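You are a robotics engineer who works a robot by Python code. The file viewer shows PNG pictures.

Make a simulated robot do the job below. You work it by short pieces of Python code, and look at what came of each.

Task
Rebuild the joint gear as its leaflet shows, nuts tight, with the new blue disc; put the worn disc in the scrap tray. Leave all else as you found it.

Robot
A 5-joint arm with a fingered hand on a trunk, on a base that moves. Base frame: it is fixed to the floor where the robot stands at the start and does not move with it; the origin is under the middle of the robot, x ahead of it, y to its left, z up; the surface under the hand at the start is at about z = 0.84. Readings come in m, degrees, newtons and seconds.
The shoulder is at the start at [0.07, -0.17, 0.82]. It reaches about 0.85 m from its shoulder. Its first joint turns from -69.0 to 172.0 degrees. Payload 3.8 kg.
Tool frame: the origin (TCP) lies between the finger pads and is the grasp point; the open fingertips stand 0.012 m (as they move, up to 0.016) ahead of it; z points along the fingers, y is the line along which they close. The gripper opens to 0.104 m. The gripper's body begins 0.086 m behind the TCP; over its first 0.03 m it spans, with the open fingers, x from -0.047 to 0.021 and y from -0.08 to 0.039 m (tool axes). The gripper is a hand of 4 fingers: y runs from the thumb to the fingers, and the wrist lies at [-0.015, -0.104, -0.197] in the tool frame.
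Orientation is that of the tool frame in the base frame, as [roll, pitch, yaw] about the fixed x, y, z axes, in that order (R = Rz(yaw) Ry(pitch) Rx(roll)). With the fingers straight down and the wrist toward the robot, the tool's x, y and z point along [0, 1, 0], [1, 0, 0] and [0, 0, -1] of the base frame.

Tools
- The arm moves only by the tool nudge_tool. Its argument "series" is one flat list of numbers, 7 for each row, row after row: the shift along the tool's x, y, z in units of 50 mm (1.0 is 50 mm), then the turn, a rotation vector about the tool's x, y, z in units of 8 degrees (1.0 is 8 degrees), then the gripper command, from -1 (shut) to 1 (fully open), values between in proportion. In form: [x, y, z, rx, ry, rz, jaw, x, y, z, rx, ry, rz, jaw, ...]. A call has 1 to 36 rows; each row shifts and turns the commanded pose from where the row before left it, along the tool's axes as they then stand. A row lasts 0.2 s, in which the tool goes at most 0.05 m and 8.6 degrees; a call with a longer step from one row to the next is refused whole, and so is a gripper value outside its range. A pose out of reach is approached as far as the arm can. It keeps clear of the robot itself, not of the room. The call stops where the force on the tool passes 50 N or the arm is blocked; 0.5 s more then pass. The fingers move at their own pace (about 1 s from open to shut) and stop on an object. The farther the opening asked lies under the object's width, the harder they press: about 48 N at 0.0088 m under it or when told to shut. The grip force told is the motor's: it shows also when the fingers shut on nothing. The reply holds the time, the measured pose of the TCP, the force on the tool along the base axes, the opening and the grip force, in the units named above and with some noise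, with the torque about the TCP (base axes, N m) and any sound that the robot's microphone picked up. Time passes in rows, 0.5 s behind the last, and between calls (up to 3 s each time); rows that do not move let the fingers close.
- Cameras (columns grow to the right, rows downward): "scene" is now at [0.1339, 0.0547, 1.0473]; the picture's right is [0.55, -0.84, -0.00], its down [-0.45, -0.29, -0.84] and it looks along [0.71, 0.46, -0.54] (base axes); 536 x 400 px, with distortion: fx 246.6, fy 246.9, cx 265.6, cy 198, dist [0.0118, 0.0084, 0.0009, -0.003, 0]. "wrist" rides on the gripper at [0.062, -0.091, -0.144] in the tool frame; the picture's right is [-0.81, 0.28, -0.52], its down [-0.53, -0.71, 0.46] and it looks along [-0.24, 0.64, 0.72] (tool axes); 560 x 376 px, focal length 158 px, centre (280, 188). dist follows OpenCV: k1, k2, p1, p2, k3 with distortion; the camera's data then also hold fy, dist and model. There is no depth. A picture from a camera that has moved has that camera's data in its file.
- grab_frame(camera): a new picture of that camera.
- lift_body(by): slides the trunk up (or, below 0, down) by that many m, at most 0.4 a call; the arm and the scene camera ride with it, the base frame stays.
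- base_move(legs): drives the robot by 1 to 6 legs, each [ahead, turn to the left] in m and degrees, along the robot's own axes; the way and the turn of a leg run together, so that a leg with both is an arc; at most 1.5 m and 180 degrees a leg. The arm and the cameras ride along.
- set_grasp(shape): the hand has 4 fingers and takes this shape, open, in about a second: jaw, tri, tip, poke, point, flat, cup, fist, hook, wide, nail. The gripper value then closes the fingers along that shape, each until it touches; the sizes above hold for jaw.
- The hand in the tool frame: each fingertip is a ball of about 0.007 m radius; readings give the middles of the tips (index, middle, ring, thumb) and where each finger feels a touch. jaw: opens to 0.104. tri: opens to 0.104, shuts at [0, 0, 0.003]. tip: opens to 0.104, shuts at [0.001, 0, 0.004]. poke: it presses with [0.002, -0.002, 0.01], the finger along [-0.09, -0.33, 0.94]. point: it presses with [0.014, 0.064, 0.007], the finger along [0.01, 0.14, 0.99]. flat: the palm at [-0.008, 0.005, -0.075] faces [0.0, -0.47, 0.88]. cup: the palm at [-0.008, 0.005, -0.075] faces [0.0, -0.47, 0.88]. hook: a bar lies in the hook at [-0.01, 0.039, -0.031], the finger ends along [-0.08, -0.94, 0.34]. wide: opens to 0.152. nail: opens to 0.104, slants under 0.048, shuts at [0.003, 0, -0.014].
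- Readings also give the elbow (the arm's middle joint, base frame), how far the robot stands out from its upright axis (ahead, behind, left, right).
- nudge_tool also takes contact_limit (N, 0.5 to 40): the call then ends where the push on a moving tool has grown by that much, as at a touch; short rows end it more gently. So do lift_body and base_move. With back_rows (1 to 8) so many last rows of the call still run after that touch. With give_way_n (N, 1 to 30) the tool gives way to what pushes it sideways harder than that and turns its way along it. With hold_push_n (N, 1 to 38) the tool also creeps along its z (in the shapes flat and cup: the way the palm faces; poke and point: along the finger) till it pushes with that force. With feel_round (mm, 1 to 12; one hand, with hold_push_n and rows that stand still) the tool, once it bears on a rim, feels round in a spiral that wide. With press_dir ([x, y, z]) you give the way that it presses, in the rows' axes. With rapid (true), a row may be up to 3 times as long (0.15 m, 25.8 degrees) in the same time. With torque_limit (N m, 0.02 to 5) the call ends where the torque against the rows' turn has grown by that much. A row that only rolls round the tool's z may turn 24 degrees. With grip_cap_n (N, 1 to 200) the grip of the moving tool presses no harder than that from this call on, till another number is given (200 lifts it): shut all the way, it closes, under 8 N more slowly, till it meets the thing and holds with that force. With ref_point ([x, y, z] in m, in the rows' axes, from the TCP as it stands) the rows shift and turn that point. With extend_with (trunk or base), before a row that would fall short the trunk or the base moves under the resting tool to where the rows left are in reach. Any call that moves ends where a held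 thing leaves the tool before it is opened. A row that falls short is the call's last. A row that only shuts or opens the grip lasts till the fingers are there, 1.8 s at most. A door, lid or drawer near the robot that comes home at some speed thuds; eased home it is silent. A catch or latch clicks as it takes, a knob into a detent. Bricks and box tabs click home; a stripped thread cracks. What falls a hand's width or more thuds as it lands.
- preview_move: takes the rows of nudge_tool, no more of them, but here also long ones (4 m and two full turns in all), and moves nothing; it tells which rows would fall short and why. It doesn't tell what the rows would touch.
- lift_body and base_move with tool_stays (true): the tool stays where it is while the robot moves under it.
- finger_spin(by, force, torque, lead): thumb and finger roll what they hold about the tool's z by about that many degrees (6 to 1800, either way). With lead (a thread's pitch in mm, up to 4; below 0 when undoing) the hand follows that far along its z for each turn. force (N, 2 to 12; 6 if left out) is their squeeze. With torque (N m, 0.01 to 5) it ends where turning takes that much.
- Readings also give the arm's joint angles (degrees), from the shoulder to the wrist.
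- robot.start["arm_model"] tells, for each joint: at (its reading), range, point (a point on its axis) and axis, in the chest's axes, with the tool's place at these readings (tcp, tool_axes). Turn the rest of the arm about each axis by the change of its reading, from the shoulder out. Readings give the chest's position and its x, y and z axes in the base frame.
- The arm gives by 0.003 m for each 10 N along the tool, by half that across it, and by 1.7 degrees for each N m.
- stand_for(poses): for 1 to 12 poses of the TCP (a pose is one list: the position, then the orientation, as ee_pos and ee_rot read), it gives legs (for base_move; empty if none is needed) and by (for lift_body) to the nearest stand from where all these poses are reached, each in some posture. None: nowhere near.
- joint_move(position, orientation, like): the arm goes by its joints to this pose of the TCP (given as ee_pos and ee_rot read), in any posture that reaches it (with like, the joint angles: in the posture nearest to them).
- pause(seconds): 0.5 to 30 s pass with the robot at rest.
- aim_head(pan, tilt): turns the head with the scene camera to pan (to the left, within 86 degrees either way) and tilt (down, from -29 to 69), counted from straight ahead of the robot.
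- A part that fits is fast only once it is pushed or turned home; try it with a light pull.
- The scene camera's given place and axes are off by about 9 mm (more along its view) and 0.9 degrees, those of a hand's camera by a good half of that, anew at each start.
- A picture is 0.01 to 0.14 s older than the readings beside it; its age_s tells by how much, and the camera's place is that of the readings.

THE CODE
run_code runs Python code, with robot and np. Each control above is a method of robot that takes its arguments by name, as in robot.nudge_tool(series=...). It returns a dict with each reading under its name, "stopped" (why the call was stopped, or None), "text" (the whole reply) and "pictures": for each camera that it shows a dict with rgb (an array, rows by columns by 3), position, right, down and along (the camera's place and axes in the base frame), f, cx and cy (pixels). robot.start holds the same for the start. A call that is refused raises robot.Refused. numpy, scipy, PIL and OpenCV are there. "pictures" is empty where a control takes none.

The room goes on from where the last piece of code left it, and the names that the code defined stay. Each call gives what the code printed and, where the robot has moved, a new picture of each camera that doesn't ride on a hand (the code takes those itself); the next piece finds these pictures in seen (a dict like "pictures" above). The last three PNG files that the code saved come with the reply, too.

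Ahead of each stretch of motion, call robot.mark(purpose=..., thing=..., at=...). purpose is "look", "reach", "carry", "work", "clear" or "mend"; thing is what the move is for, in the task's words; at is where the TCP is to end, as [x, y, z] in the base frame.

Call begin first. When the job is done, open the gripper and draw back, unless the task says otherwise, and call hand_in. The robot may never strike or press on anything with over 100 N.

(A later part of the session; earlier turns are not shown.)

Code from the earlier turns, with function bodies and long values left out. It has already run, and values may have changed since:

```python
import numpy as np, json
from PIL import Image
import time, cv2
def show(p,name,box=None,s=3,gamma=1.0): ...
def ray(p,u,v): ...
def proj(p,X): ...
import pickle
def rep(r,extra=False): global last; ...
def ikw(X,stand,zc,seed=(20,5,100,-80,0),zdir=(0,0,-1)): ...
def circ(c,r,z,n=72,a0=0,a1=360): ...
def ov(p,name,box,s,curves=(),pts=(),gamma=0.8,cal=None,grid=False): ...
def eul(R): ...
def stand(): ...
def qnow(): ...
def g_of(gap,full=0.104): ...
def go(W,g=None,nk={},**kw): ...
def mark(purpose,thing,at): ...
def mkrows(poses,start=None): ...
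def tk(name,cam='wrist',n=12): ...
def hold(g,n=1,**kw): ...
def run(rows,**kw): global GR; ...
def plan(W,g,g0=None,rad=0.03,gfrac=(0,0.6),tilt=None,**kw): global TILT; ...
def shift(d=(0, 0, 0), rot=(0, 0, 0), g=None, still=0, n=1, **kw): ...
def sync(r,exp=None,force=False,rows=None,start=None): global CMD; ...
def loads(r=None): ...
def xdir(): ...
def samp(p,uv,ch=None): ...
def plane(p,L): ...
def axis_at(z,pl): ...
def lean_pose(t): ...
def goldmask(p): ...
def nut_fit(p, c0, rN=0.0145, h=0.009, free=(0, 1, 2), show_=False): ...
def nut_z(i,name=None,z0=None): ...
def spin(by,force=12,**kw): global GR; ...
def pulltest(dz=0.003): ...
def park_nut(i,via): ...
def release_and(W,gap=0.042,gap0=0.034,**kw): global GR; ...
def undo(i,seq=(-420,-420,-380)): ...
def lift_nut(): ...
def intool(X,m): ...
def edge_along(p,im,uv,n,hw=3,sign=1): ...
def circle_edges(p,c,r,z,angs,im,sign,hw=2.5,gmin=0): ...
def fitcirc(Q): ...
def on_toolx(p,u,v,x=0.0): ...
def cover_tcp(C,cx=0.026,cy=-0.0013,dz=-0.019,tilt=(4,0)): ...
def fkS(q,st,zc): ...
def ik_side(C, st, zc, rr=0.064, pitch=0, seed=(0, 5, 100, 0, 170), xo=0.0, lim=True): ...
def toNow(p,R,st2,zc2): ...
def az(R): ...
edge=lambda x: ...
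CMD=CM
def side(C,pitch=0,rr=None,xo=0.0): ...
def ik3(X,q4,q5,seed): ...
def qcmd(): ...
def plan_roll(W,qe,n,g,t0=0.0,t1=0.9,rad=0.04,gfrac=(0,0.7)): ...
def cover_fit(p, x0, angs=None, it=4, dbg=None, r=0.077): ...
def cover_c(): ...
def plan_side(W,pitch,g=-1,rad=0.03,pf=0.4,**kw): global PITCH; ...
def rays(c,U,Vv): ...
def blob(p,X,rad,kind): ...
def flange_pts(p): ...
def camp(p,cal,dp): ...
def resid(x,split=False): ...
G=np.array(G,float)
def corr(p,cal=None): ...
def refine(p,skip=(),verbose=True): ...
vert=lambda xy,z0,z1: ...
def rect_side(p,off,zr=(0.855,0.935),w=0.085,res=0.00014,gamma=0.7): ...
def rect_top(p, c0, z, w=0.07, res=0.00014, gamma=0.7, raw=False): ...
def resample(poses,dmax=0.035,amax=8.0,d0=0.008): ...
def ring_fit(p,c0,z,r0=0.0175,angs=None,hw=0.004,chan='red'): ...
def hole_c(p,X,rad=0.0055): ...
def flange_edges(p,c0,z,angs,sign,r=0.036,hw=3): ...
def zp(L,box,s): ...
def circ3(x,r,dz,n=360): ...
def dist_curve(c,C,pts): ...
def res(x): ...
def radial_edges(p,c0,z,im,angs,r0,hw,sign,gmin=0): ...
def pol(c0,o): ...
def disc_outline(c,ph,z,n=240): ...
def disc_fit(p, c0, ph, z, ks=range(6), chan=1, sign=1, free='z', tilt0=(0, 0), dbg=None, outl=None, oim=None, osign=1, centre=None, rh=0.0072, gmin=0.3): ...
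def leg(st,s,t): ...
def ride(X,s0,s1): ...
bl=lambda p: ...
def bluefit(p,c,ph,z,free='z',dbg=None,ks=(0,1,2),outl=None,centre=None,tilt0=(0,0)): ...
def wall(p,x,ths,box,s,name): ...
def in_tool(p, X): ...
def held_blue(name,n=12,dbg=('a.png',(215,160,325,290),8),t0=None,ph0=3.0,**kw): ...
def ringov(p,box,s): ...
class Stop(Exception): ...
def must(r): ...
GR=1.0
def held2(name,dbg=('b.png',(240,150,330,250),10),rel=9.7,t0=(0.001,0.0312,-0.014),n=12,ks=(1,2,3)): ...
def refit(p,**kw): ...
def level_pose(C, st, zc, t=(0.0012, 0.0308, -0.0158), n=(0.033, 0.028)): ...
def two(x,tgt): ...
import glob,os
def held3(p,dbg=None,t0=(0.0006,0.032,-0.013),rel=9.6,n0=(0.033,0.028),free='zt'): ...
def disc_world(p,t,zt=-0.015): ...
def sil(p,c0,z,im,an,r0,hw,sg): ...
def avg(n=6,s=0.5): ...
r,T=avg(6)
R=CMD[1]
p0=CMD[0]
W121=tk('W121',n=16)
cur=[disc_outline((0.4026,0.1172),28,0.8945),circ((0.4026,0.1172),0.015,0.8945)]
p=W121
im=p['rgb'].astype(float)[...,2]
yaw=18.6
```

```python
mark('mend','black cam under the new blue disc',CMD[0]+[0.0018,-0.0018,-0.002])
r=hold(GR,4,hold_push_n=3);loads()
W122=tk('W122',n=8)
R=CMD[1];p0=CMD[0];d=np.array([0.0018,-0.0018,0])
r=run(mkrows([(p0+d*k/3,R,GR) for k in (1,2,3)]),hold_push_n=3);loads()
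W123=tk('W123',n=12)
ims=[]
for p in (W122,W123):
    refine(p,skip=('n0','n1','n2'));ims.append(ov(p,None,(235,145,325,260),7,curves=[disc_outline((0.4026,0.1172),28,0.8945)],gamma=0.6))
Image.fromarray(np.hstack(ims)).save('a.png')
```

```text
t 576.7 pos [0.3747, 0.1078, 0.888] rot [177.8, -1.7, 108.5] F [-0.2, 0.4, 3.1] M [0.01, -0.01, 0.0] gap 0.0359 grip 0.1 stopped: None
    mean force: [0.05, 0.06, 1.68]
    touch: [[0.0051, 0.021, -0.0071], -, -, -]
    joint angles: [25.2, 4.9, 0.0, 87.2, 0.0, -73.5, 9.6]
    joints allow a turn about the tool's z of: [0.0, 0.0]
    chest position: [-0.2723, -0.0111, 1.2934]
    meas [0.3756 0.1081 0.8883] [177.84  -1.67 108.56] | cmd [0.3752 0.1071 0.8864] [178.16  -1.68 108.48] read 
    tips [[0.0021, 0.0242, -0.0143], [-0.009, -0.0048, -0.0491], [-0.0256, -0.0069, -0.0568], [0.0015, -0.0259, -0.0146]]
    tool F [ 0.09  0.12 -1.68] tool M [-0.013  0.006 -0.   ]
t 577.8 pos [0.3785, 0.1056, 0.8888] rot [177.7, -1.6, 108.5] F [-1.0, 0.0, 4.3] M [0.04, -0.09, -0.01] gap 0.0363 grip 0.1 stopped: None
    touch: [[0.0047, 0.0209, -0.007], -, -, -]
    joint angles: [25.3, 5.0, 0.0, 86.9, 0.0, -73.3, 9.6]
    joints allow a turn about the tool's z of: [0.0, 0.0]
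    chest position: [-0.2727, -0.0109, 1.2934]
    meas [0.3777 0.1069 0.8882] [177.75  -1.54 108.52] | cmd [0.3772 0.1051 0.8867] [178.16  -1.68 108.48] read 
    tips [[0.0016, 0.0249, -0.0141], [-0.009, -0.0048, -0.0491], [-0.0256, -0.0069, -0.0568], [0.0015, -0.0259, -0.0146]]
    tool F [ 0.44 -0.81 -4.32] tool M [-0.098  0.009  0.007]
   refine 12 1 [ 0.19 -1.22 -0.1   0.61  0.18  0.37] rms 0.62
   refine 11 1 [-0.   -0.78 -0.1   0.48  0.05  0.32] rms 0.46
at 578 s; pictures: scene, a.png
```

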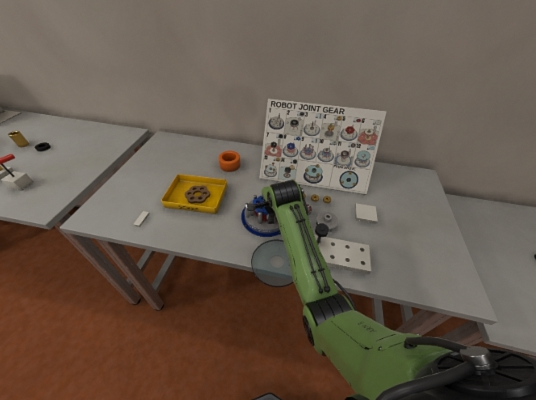

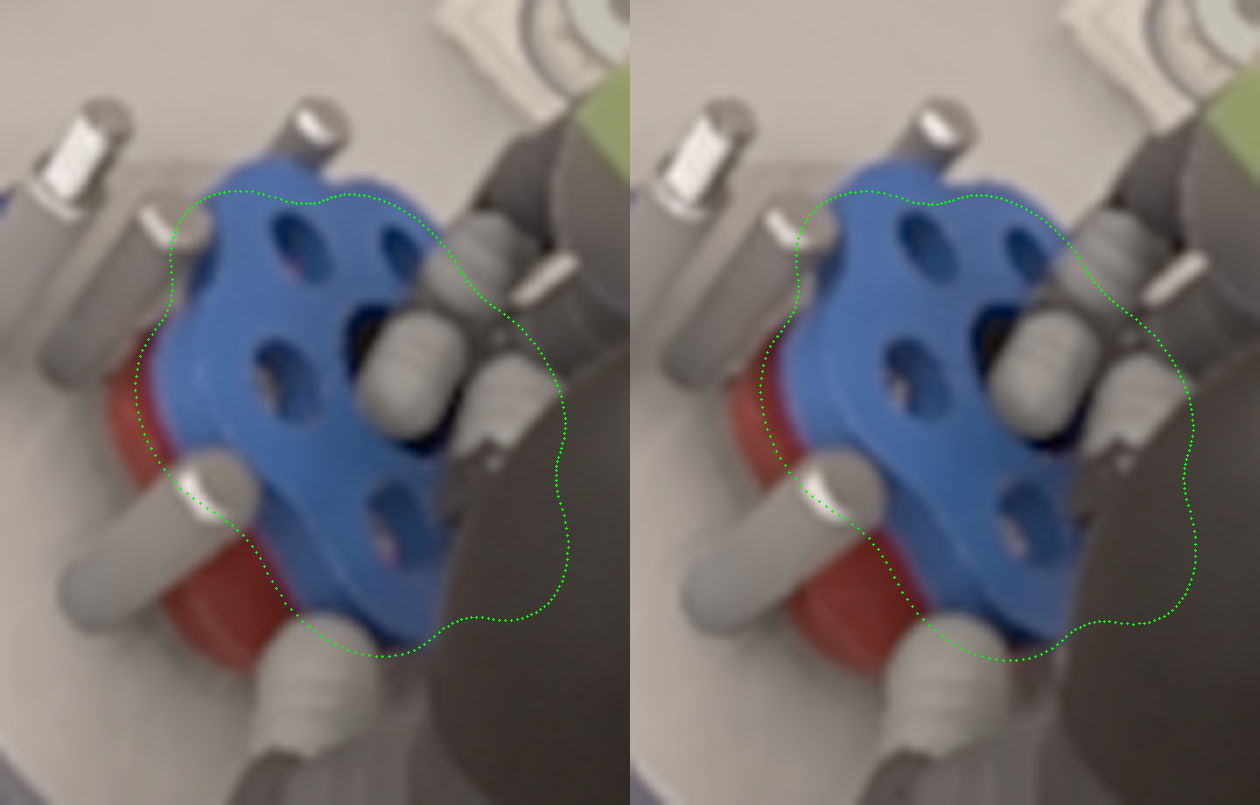

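```python
def tfit(p,z=0.902,tl=(8.3,8.5),free='t',dbg=None,c0=(0.4035,0.117)):
    im=p['rgb'].astype(float)[...,2];yaw=18.6
    f=disc_fit(p,c0,29,z,ks=[(0,yaw-10,yaw+75),(1,yaw-100,yaw+200),(2,yaw-105,yaw+200),(3,yaw-105,yaw+200)],chan=im,free=free,tilt0=tl,centre=yaw+np.arange(25,140,8),dbg=dbg);print(f);return f[0]
refine(W121,skip=('n0','n1','n2'))
for p in (W121,W122,W123): tfit(p,free='zt');tfit(p)
ims=[]
for p in (W121,W122,W123):
    ims.append(rect_top(p,(0.4026,0.1172),0.8953,w=0.025,res=0.0001,gamma=0.35))
Image.fromarray(np.hstack(ims)).save('a.png')
ims=[]
for p in (W121,W122,W123):
    ims.append(rect_top(p,(0.4026,0.1172),0.911,w=0.075,res=0.0003,gamma=0.7))
Image.fromarray(np.hstack(ims)).save('b.png')
```

```text
refine 13 1 [ 0.59 -0.6  -0.12  0.44  0.24  0.26] rms 3.4
(array([ 0.4048,  0.1159,  0.8997, 29.3888,  8.2471,  8.4803]), 0.32, 74)
(array([ 0.4035,  0.116 ,  0.9011, 29.2841,  7.8941,  8.7392]), 0.33, 74)
(array([ 0.4045,  0.1161,  0.9003, 29.2783,  7.9525,  8.4867]), 0.27, 77)
(array([ 0.4032,  0.116 ,  0.9017, 28.9929,  7.4177,  8.6131]), 0.28, 76)
(array([ 0.4051,  0.1162,  0.9004, 29.4004,  6.8052,  9.7599]), 0.28, 75)
(array([ 0.404 ,  0.1162,  0.9016, 29.3495,  6.5003, 10.069 ]), 0.28, 75)
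at 578 s; pictures: a.png, b.png
```

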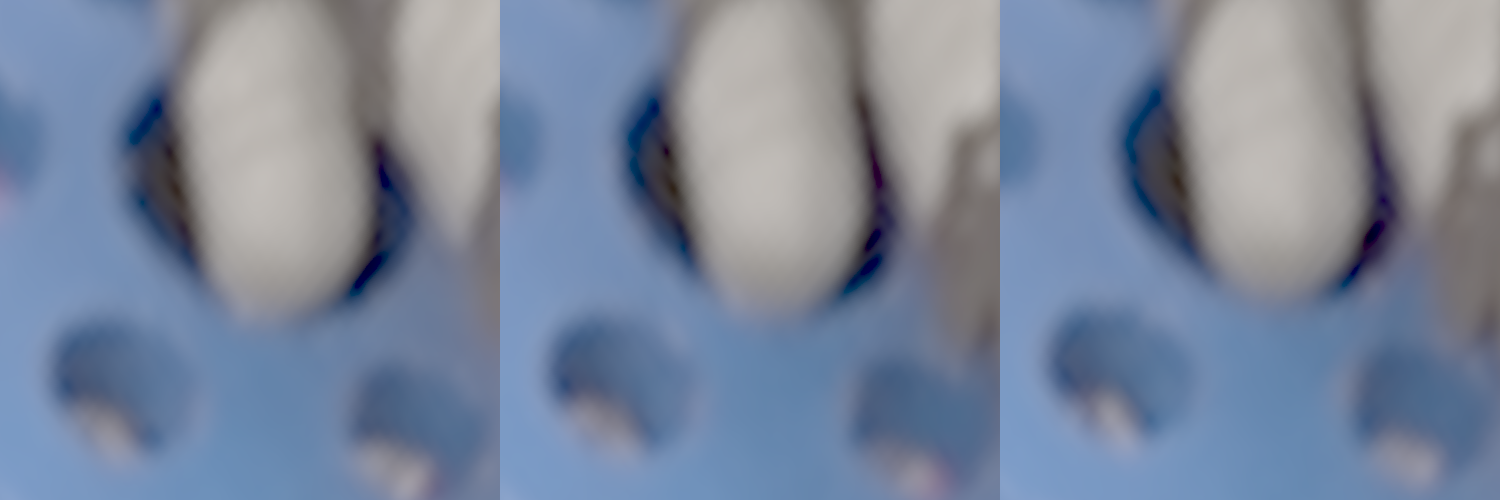

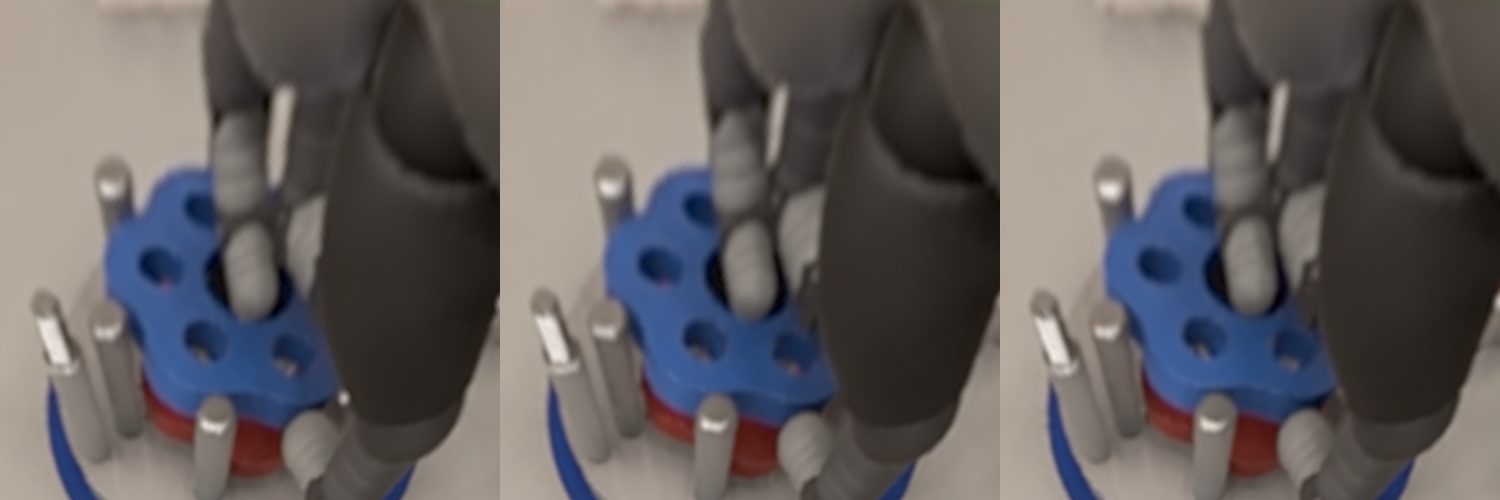

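```python
Pp=np.array([0.3503,0.1266,0.8995])
mark('mend','new blue disc',Pp)
p0=CMD[0]
r=must(go([[p0[0],p0[1],0.909],[Pp[0],Pp[1],0.909],[Pp[0],Pp[1],0.905]],GR,vmax=0.012,rad=0.006))
W124=tk('W124',n=10)
r=shift((0,0,Pp[2]-CMD[0][2]),n=3,contact_limit=4);loads()
W125=tk('W125',n=10)
ims=[]
for p in (W124,W125):
    refine(p,skip=('n0','n1','n2'));ims.append(ov(p,None,(245,135,345,260),7,curves=[disc_outline((0.4026,0.1172),28,0.8945)],gamma=0.6))
Image.fromarray(np.hstack(ims)).save('a.png')
```

```text
t 579.2 pos [0.3498, 0.1256, 0.904] rot [178.1, -1.8, 113.0] F [0.1, -0.2, -0.1] M [-0.06, 0.0, 0.01] gap 0.0367 grip 0.0 stopped: None
    joint angles: [24.2, 2.0, 0.0, 92.7, 0.0, -78.0, 5.7]
    joints allow a turn about the tool's z of: [0.0, 0.0]
    chest position: [-0.272, -0.0108, 1.2934]
    meas [0.351  0.1268 0.904 ] [178.1   -1.76 112.9 ] | cmd [0.3503 0.1266 0.905 ] [178.17  -1.68 112.79] kept 
    tips [[0.0014, 0.0255, -0.0126], [-0.0087, -0.0041, -0.0471], [-0.0254, -0.0066, -0.055], [0.0021, -0.0261, -0.0156]]
t 580.0 pos [0.3501, 0.126, 0.8991] rot [178.1, -1.8, 113.0] F [0.5, 0.4, -0.1] M [0.0, 0.01, -0.04] gap 0.0367 grip 0.1 stopped: None
    joint angles: [23.8, 2.0, 0.0, 92.2, 0.0, -77.1, 5.8]
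    joints allow a turn about the tool's z of: [0.0, 0.0]
    chest position: [-0.2718, -0.0109, 1.2934]
    meas [0.3507 0.1271 0.8994] [178.07  -1.81 112.85] | cmd [0.3503 0.1266 0.8995] [178.17  -1.68 112.79] kept 
    tips [[0.0014, 0.0255, -0.0126], [-0.0087, -0.0041, -0.0471], [-0.0254, -0.0066, -0.055], [0.0021, -0.0261, -0.0156]]
    tool F [0.17 0.61 0.12] tool M [0.008 0.003 0.04 ]
   refine 13 1 [-0.58 -0.36  0.33  0.23 -0.04  0.43] rms 0.58
   refine 12 1 [-0.37 -0.91 -0.28  0.58 -0.57  0.5 ] rms 0.56
at 580 s; pictures: scene, a.png
```

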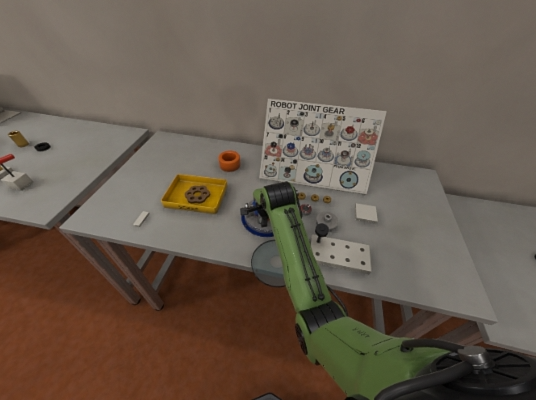

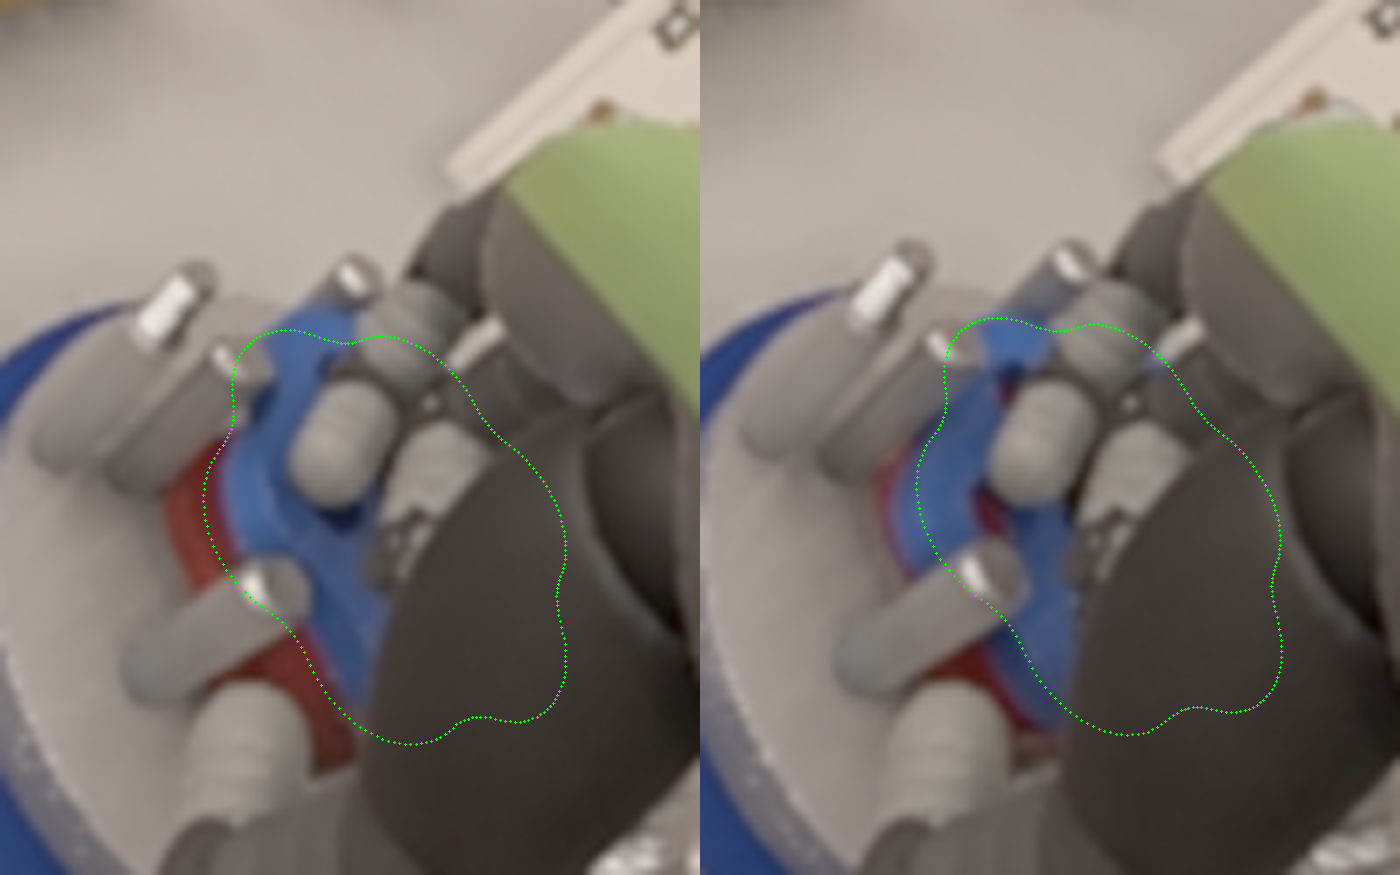

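```python
p0=CMD[0];V=np.array([0.425,0.04,0.965])
mark('reach','carrier',[0.406,-0.09,0.90])
r=must(go([[p0[0],p0[1],0.95],V],g_of(0.040),tilt=[0,0],vmax=0.03,rad=0.02))
W126=tk('W126',n=20);refine(W126);S126=tk('S126','scene',n=16)
show(W126,'a.png',s=2.5,gamma=0.75)
Image.fromarray(rect_top(W126,G,0.8945,w=0.06,res=0.00012,gamma=0.55)).save('b.png')
```

```text
t 582.0 pos [0.425, 0.0399, 0.9655] rot [-179.9, -0.1, 95.6] F [0.3, -0.7, 0.3] M [0.0, 0.01, 0.02] gap 0.0396 grip 0.0 stopped: None
    joint angles: [34.6, 13.2, 0.0, 87.2, 0.0, -87.1, 18.3]
    joints allow a turn about the tool's z of: [0.0, 0.0]
    chest position: [-0.2718, -0.0109, 1.2934]
    meas [0.4256 0.0408 0.9657] [-179.86   -0.05   95.67] | cmd [0.425 0.04  0.965] [-180.     -0.     95.61] kept 
    tips [[0.0013, 0.0271, -0.0134], [-0.0087, -0.0041, -0.0471], [-0.0254, -0.0066, -0.055], [0.0021, -0.0275, -0.0149]]
   refine 15 1 [ 0.18 -0.3  -0.08  0.16  0.29  0.54] rms 6.68
at 582 s; pictures: scene, a.png, b.png
```

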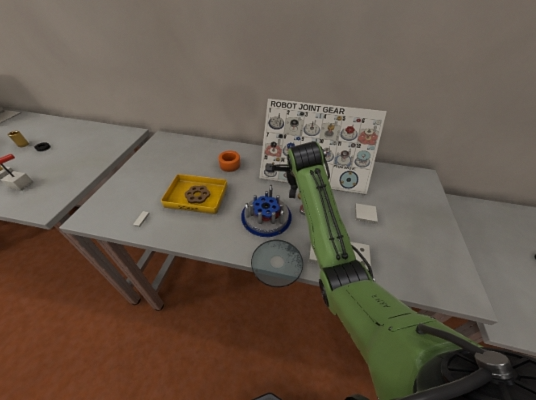

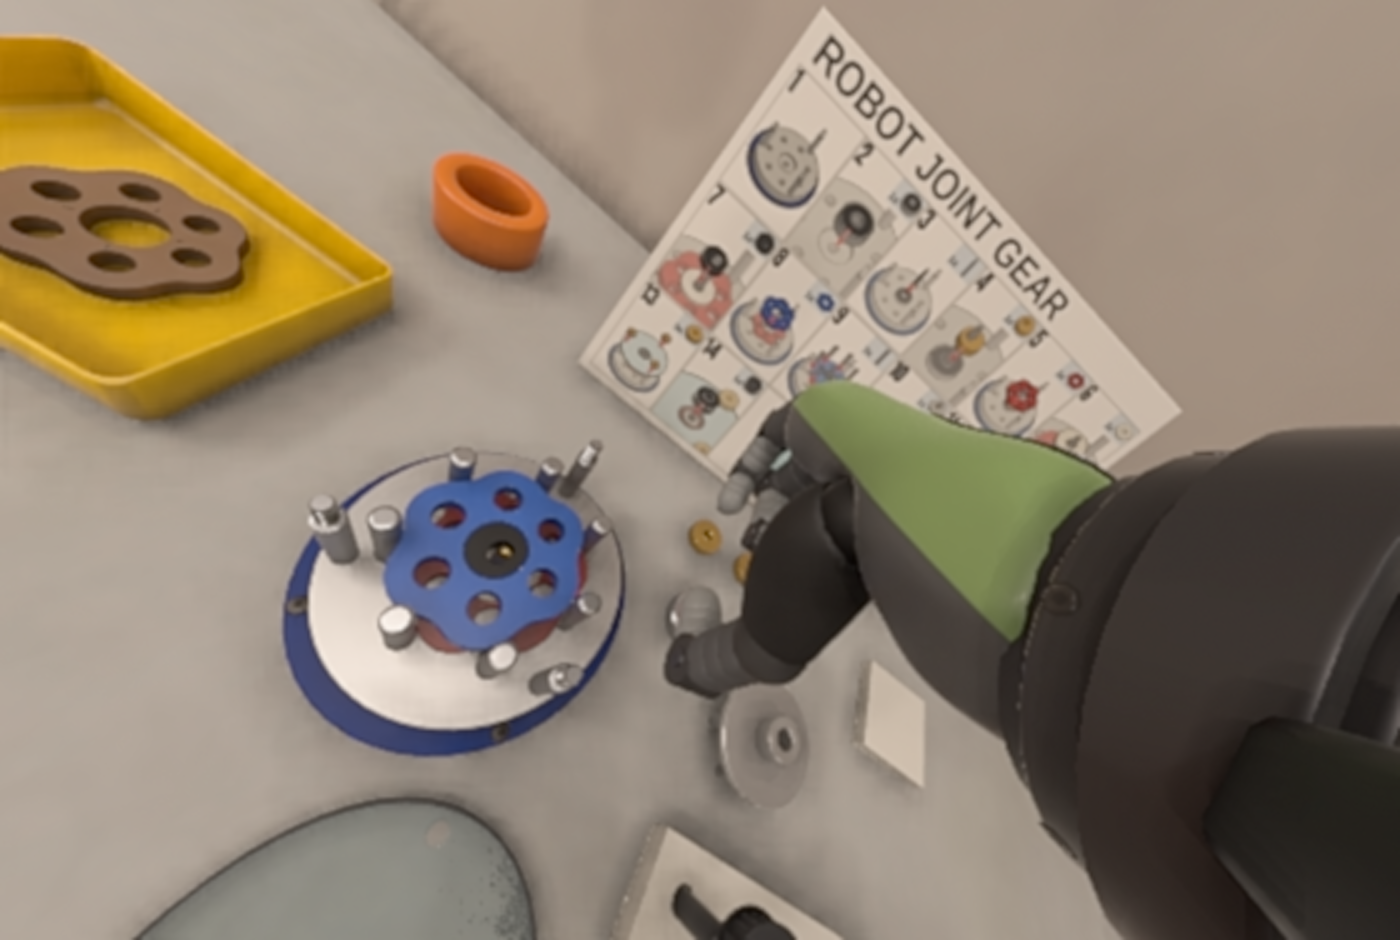

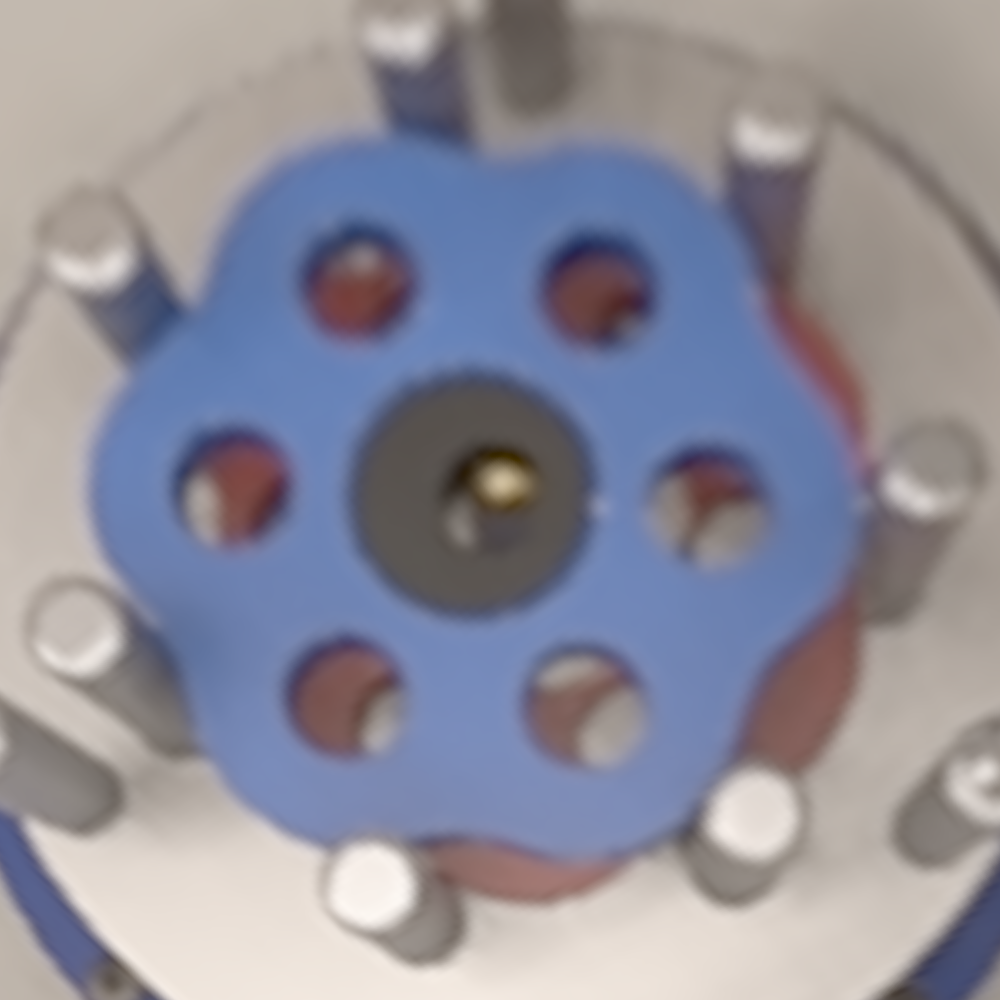

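```python
p=W126;refine(p,skip=('n0','n1','n2'));im=p['rgb'].astype(float)
f=bluefit(p,(0.4026,0.1172),28,0.8945,'z',ks=range(6),outl=np.arange(-60,100,4),centre=np.arange(0,360,10));print(f)
f=disc_fit(p,(0.4026,0.1172),28,0.8945,chan=im[...,2]-0.7*im[...,0],free='zt',outl=np.arange(-60,100,4),oim=im[...,2]-0.7*im[...,0],osign=-1,centre=np.arange(0,360,10));print(f)
x=f[0];o=np.array(corr(p)['position']);print('at 0.895',o+(x[:3]-o)*(0.895-o[2])/(x[2]-o[2]),o)
A=rect_top(p,G,0.8953,w=0.018,res=0.00005,gamma=0.5).copy();cv2.circle(A,(360,360),100,(0,255,0),1)
B=cv2.resize(255*(np.clip(p['rgb'][265:330,275:335],0,255)/255).astype(np.float32)**1.0,None,fx=11,fy=11,interpolation=cv2.INTER_CUBIC)
B=np.clip((B-60)*2.2,0,255).astype(np.uint8);o_=np.zeros((720,660,3),np.uint8);o_[:715]=B
Image.fromarray(np.hstack([A,o_])).save('a.png')
u=proj(corr(S126),[0.406,-0.09,0.86])[0];print(u)
for nm in ('S96','S98'):
    print(nm,os.path.exists('pic_%s.pkl'%nm))
print([os.path.basename(f) for f in sorted(glob.glob('pic_S*.pkl'),key=os.path.getmtime)][-12:])
```

```text
refine 15 0 [ 0.13 -0.32  0.39  0.43  0.69  0.12] rms 6.79
(array([ 0.4034,  0.1177,  0.8941, 27.9512, -0.0021, -0.0011]), 0.3, 220)
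(array([ 0.4034,  0.1177,  0.8941, 27.8776, -0.6235, -0.2514]), 0.3, 220)
at 0.895 [0.4031 0.1176 0.895 ] [0.3314 0.0973 1.1144]
[326.1619 220.3084]
S96 True
S98 True
['pic_S81.pkl', 'pic_S82.pkl', 'pic_S87.pkl', 'pic_S88.pkl', 'pic_S94.pkl', 'pic_S96.pkl', 'pic_S98.pkl', 'pic_S99.pkl', 'pic_S103.pkl', 'pic_S110.pkl', 'pic_S111.pkl', 'pic_S126.pkl']
at 582 s; pictures: a.png
```

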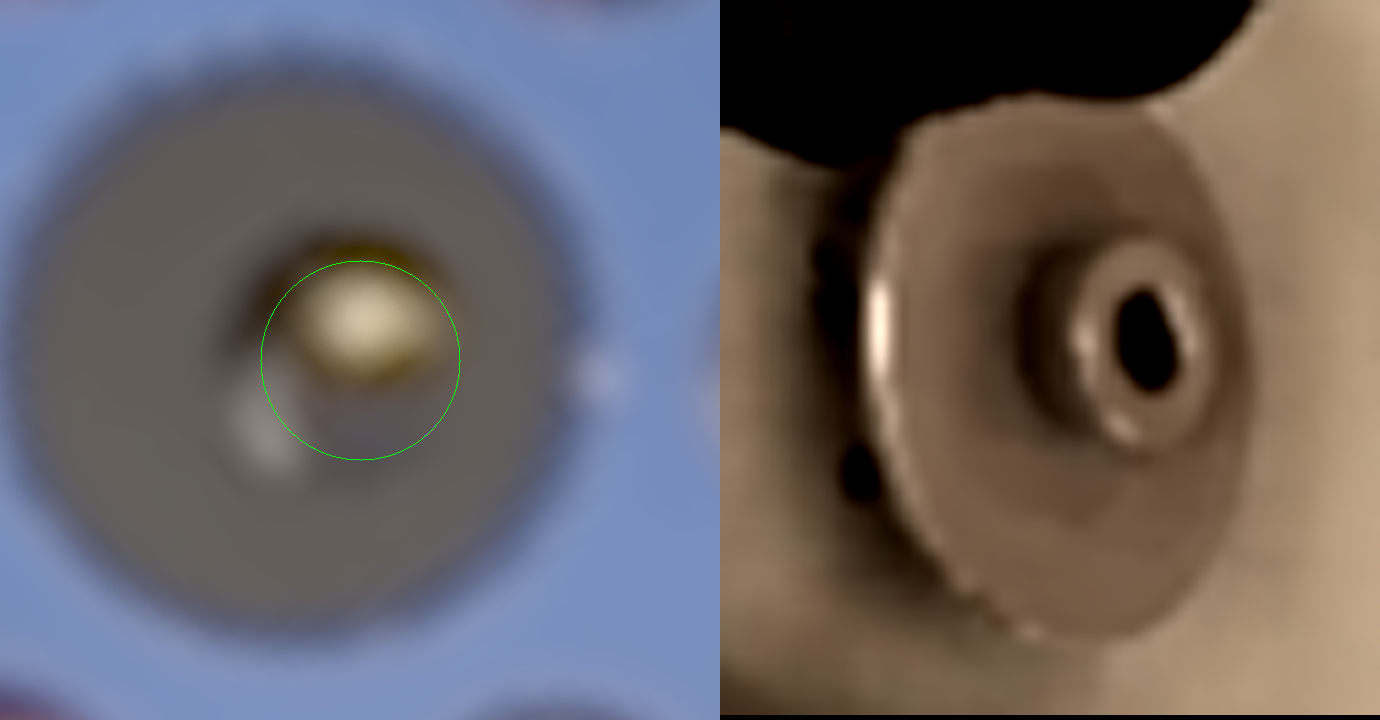

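```python
def enh(A,lo=2,hi=98,g=0.8):
    A=A.astype(np.float32);l,h=np.percentile(A,[lo,hi]);return (255*np.clip((A-l)/(h-l),0,1)**g).astype(np.uint8)
W127=tk('W127',n=60);refine(W127,skip=('n0','n1','n2'))
ims=[]
for nm in ('W127','W87','W88','S96','S98','S111'):
    p=pickle.load(open('pic_%s.pkl'%nm,'rb'))
    if nm[0]=='W': refine(p,verbose=False)
    print(nm,corr(p)['position'])
    ims.append(enh(rect_top(p,(0.406,-0.09),0.8406,w=0.06,res=0.00025,raw=True)))
Image.fromarray(np.vstack([np.hstack(ims[:3]),np.hstack(ims[3:])])).save('a.png')
```

```text
refine 15 0 [ 0.13 -0.31  0.38  0.42  0.69  0.12] rms 6.79
W127 [0.3315 0.0974 1.1139]
W87 [ 0.3325 -0.0073  1.0448]
W88 [0.3254 0.0971 1.1173]
S96 [-0.0449  0.1243  1.5049]
S98 [-0.0445  0.1251  1.5048]
S111 [0.129  0.2407 1.5048]
at 582 s; pictures: a.png
```

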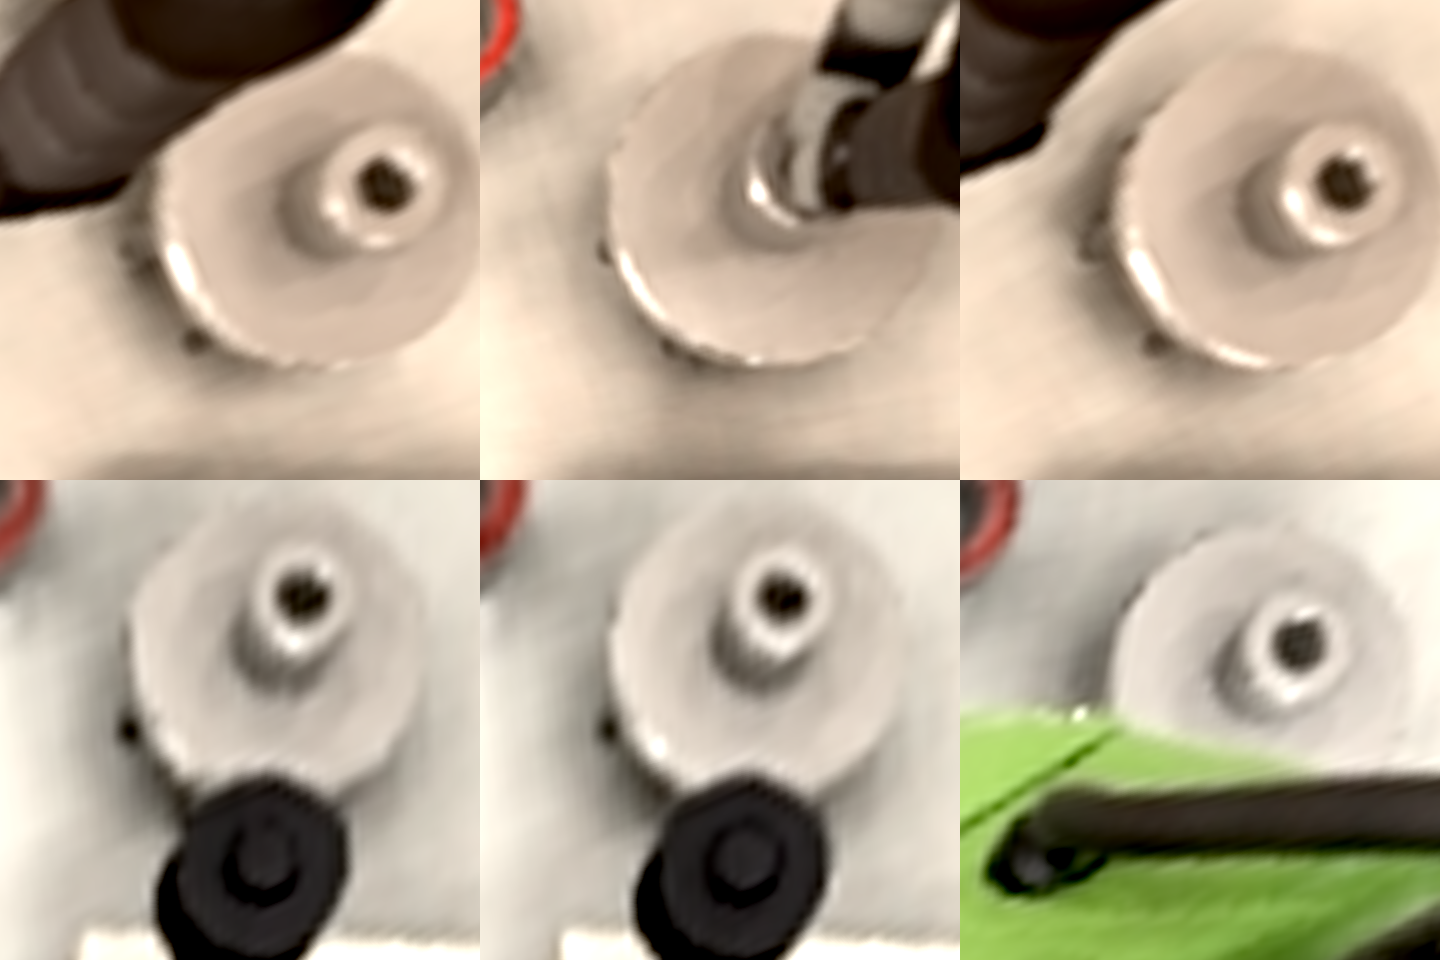

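```python
print([(j['range']) for j in robot.start['arm_model']['joints']] if 'joints' in robot.start['arm_model'] else robot.start['arm_model'])
st,zc=stand();print(st)
for h in (11,17,28.1,34,40,45,51):
    out=[]
    for X in ([0.406,-0.09,0.868],[0.4024,0.1142,0.91]):
        ok,q,R=ikw(X,(st[0],st[1],h),zc,seed=qnow());out+=[ok,np.round(q,1),round(eul(R)[2],1)]
    print(h,*out)
# carrier centre from flange rim and hub top
for nm in ('W127','W88','W87'):
    p=pickle.load(open('pic_%s.pkl'%nm,'rb'));refine(p,skip=('n0','n1','n2') if nm=='W127' else (),verbose=False);globals()[nm]=p
    im=p['rgb'].astype(float).mean(2)
    for z in (0.874,):
        o=radial_edges(p,(0.406,-0.09),z,im,np.arange(-170,-10,8),0.0355,0.005,1);o=o[o[:,2]>0.5*np.median(o[:,2])]
        Q=np.c_[0.406+o[:,1]*np.cos(np.radians(o[:,0])),-0.09+o[:,1]*np.sin(np.radians(o[:,0]))];print(nm,z,fitcirc(Q))
ims=[]
for p in (W127,W88):
    for z in (0.874,0.888):
        A=enh(rect_top(p,(0.406,-0.09),z,w=0.045,res=0.00025,raw=True)).copy();cv2.circle(A,(180,180),142 if z<0.88 else 50,(0,255,0),1);cv2.circle(A,(180,180),2,(0,255,0),1);ims.append(A)
Image.fromarray(np.hstack(ims)).save('a.png')
```

```text
{'at': [126.97, -10.41, 0.0, 20.62, 0.0, -110.59, 10.41], 'range': [[-66.0, 170.0], [-23.0, 147.0], [0.0, 0.0], [2.0, 144.0], [0.0, 0.0], [-115.0, 115.0], [-172.0, 172.0]], 'point': [[0.07, -0.1004, 0.0001], [0.07, -0.1695, 0.0001], [0.15, -0.1511, 0.0603], [0.3189, -0.1081, 0.2246], [0.3913, -0.0909, 0.2844], [0.4922, -0.0583, 0.4453], [0.5253, -0.0583, 0.4014]], 'axis': [[0.0, -1.0, 0.0001], [0.6015, -0.0001, -0.7989], [0.0, 0.0, 0.0], [0.1444, -0.9835, 0.1088], [0.0, 0.0, 0.0], [0.1444, -0.9835, 0.1088], [0.6018, 0.0, -0.7986]], 'slides': [False, False, False, False, False, False, False], 'tcp':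 [0.5967, -0.0433, 0.2481], 'tool_axes': [[-0.0001, 1.0, 0.0], [1.0, 0.0001, 0.0], [0.0, 0.0, -1.0]]}
(-0.2718, -0.0109, np.float64(28.11798544534922))
11 True [ 29.9   4.9  76.1 -69.3   7.1] 92.9 True [ 42.1 -12.8  61.2 -68.1 -15.9] 122.5
17 True [ 26.1  11.7  81.2 -72.1  17.6] 87.6 True [ 38.6  -6.9  69.1 -71.2  -9. ] 118.5
28.1 True [ 18.3  24.8  88.  -78.6  41.3] 74.8 True [ 32.3   5.1  80.7 -76.3   7.2] 109.6
34 True [ 14.4  31.4  89.8 -84.2  56.9] 64.6 True [ 28.7  12.1  85.5 -79.1  17.7] 103.8
40 True [ 12.3  36.8  88.5 -93.6  76.4] 47.9 True [ 24.9  19.4  89.5 -82.6  30. ] 96.8
45 True [  18.    38.3   77.4 -108.6  101.6] 16.8 True [ 21.6  25.5  92.  -86.2  41.7] 89.6
51 False [   5.3   42.9   93.4 -105.5   98.3] 6.6 True [ 17.9  32.5  93.3 -92.5  58. ] 77.9
W127 0.874 (array([ 0.4043, -0.0873,  0.0345]), np.float64(0.000340512276554891))
W88 0.874 (array([ 0.4036, -0.0869,  0.0347]), np.float64(0.0003036344622349691))
W87 0.874 (array([ 0.4064, -0.085 ,  0.0392]), np.float64(0.0016153731897572765))
at 582 s; pictures: a.png
```

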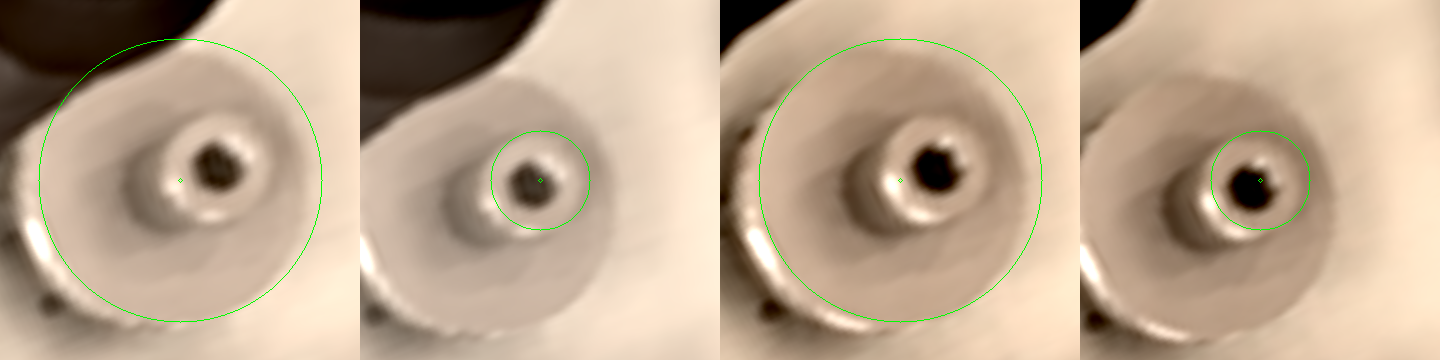

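```python
def dark_c(p,X,h=4.5):
    u=proj(corr(p),X)[0]
    for it in range(3):
        s=np.arange(-h,h+.01,0.25);A,B=np.meshgrid(s,s);uv=np.c_[u[0]+A.ravel(),u[1]+B.ravel()];v=samp(p,uv,p['rgb'].astype(float).mean(2))
        thr=(v.min()+np.percentile(v,75))/2;w=np.clip(thr-v,0,None)*(np.hypot(A,B).ravel()<h);u=(uv*w[:,None]).sum(0)/w.sum()
    return u
obs=[]
for nm,h in (('W127',4.5),('W88',4.5),('S96',3),('S98',3),('S111',3),('S99',3)):
    p=globals().get(nm) if nm[0]=='W' else pickle.load(open('pic_%s.pkl'%nm,'rb'))
    u=dark_c(p,[0.4052,-0.0902,0.8846],h);c=corr(p);d=ray(c,*u);o=np.array(c['position'])
    print(nm,np.round(u,2),[np.round(o+d*(z-o[2])/d[2],4)[:2] for z in (0.882,0.885,0.888)])
for nm in ('W85','W84','W83','W86'):
    p=pickle.load(open('pic_%s.pkl'%nm,'rb'));print(nm,p['r']['clock'],p['r']['ee_pos'],p['r']['finger_gap'])
p=W87;im=p['rgb'].astype(float).mean(2)
ims=[]
for z in (0.868,0.8706,0.874):
    A=enh(rect_top(p,(0.4052,-0.0902),z,w=0.045,res=0.0002,raw=True)).copy();cv2.circle(A,(225,225),175,(0,255,0),1);cv2.circle(A,(225,225),2,(0,255,0),1)
    B=enh(rect_top(W127,(0.4052,-0.0902),z,w=0.045,res=0.0002,raw=True)).copy();cv2.circle(B,(225,225),175,(0,255,0),1);cv2.circle(B,(225,225),2,(0,255,0),1);ims.append(np.vstack([A,B]))
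Image.fromarray(np.hstack(ims)).save('a.png')
```

```text
W127 [313.15 295.67] [array([ 0.4062, -0.0925]), array([ 0.4052, -0.09  ]), array([ 0.4042, -0.0876])]
W88 [312.54 308.93] [array([ 0.4056, -0.0921]), array([ 0.4046, -0.0897]), array([ 0.4036, -0.0873])]
S96 [400.11 271.05] [array([ 0.4064, -0.0913]), array([ 0.4043, -0.0902]), array([ 0.4021, -0.0892])]
S98 [400.35 271.22] [array([ 0.4063, -0.0913]), array([ 0.4042, -0.0903]), array([ 0.402 , -0.0892])]
S111 [421.51 319.03] [array([ 0.4063, -0.0922]), array([ 0.4049, -0.0906]), array([ 0.4036, -0.089 ])]
S99 [458.38 355.1 ] [array([ 0.4017, -0.0878]), array([ 0.4003, -0.0862]), array([ 0.3989, -0.0845])]
W85 466.5 [0.4101, 0.1114, 0.9525] 0.02
W84 465.4 [0.408, 0.1111, 0.9414] 0.02
W83 462.3 [0.4079, 0.1133, 0.95] 0.044
W86 469.6 [0.405, -0.0909, 0.8982] 0.0173
at 582 s; pictures: a.png
```

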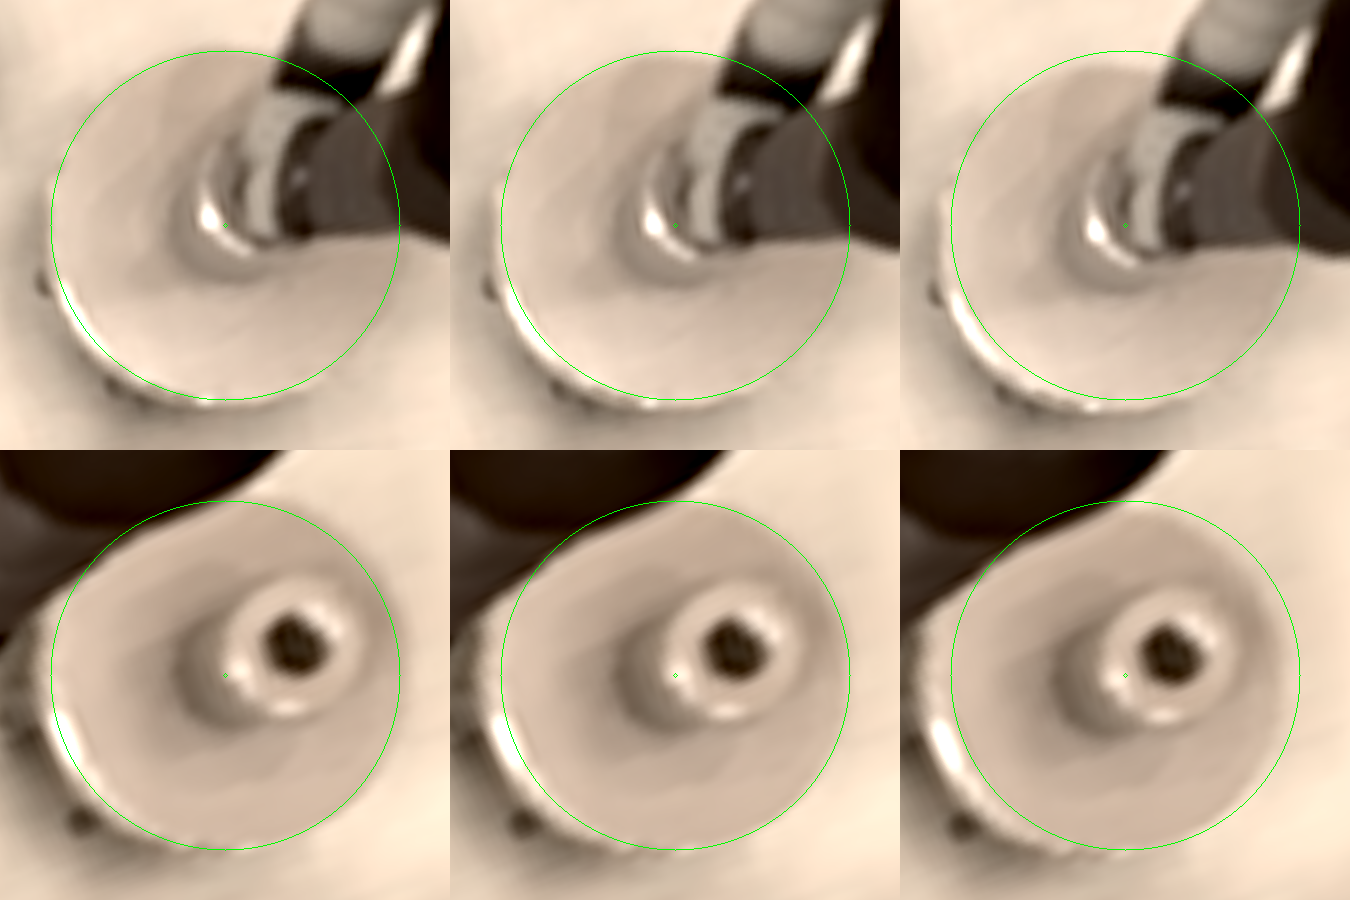

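```python
CC=np.array([0.4048,-0.0903]);PHC=33.7
for h in (38.5,39,39.5,40):
    print(h,[round(eul(ikw([CC[0],CC[1],z],(st[0],st[1],h),zc,seed=qnow())[2])[2],1) for z in (0.863,0.90,0.95)])
mark('reach','carrier',[CC[0],CC[1],0.863])
r=rep(robot.base_move(legs=[[0,float(39.3-st[2])]],tool_stays=True));sync(r);print(stand())
```

```text
38.5 [np.float64(53.7), np.float64(48.3), np.float64(42.8)]
39 [np.float64(52.1), np.float64(46.5), np.float64(40.8)]
39.5 [np.float64(50.4), np.float64(44.6), np.float64(38.7)]
40 [np.float64(48.6), np.float64(42.5), np.float64(36.5)]
t 583.1 pos [0.4249, 0.0402, 0.965] rot [-180.0, 0.4, 95.3] F [-0.1, -0.6, 0.0] M [0.0, -0.03, -0.04] gap 0.0396 grip 0.1 stopped: None
    joint angles: [33.9, 14.3, 0.0, 87.9, 0.0, -87.4, 19.3]
    chest position: [-0.2734, -0.0126, 1.2947]
    cut short: leg 1
    meas [0.4248 0.0408 0.965 ] [-179.97    0.36   95.33] | cmd [0.425  0.0403 0.965 ] [-179.95    0.4    95.34] read 
    tips [[0.0013, 0.0271, -0.0134], [-0.0087, -0.0041, -0.0471], [-0.0254, -0.0066, -0.055], [0.0021, -0.0275, -0.0149]]
((-0.2734, -0.0126, np.float64(29.059056245037304)), 1.2947)
at 583 s; pictures: scene
```

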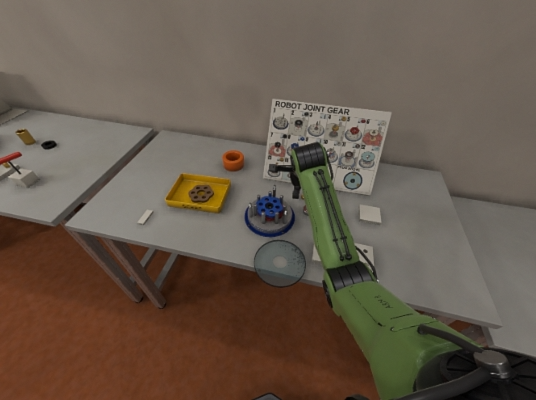

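```python
st,zc=stand()
for h in (39,39.5,40):
    print(h,[round(eul(ikw([CC[0],CC[1],z],(st[0],st[1],h),zc,seed=qnow())[2])[2],1) for z in (0.863,0.90,0.95)])
r=must(rep(robot.base_move(legs=[[0,float(39.7-st[2])]])));sync(r);st,zc=stand();print(st,zc)
print([round(eul(ikw([CC[0],CC[1],z],st,zc,seed=qnow())[2])[2],1) for z in (0.863,0.90,0.95)])
rows=plan([[0.412,-0.07,0.945],[CC[0],CC[1],0.915],[CC[0],CC[1],0.892]],g_of(0.038),vmax=0.025,rad=0.025)
A=np.array(rows).reshape(-1,7);print(len(A),np.round(np.linalg.norm(A[:,3:6],axis=1)*8,1))
print(robot.preview_move(series=rows)['text'])
```

```text
39 [np.float64(52.9), np.float64(47.4), np.float64(41.8)]
39.5 [np.float64(51.3), np.float64(45.6), np.float64(39.8)]
40 [np.float64(49.5), np.float64(43.6), np.float64(37.6)]
t 584.6 pos [0.4042, 0.1669, 0.9646] rot [-179.9, 0.4, 106.1] F [0.4, 0.4, -0.1] M [-0.01, -0.01, 0.01] gap 0.0396 grip 0.1 stopped: None
    joint angles: [34.0, 14.3, 0.0, 87.9, 0.0, -87.4, 19.3]
    chest position: [-0.2736, -0.0124, 1.2947]
    meas [0.403  0.1676 0.9652] [-179.95    0.38  105.99] | cmd [0.4035 0.1676 0.9651] [-179.96    0.45  105.97] read 
    tips [[0.0013, 0.0271, -0.0134], [-0.0087, -0.0041, -0.0471], [-0.0254, -0.0066, -0.055], [0.0021, -0.0275, -0.0149]]
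(-0.2736, -0.0124, np.float64(39.70140239762083)) 1.2947
[np.float64(50.5), np.float64(44.7), np.float64(38.9)]
13 [3.5 4.3 4.7 5.  5.4 5.7 6.2 6.7 7.4 7.6 4.9 0.3 1.7]
every row is in reach
fingertips at the last pose, as now bent (base frame): [[0.425, -0.108, 0.905], [0.396, -0.094, 0.939], [0.382, -0.103, 0.947], [0.386, -0.069, 0.907]]
at 585 s; pictures: scene
```

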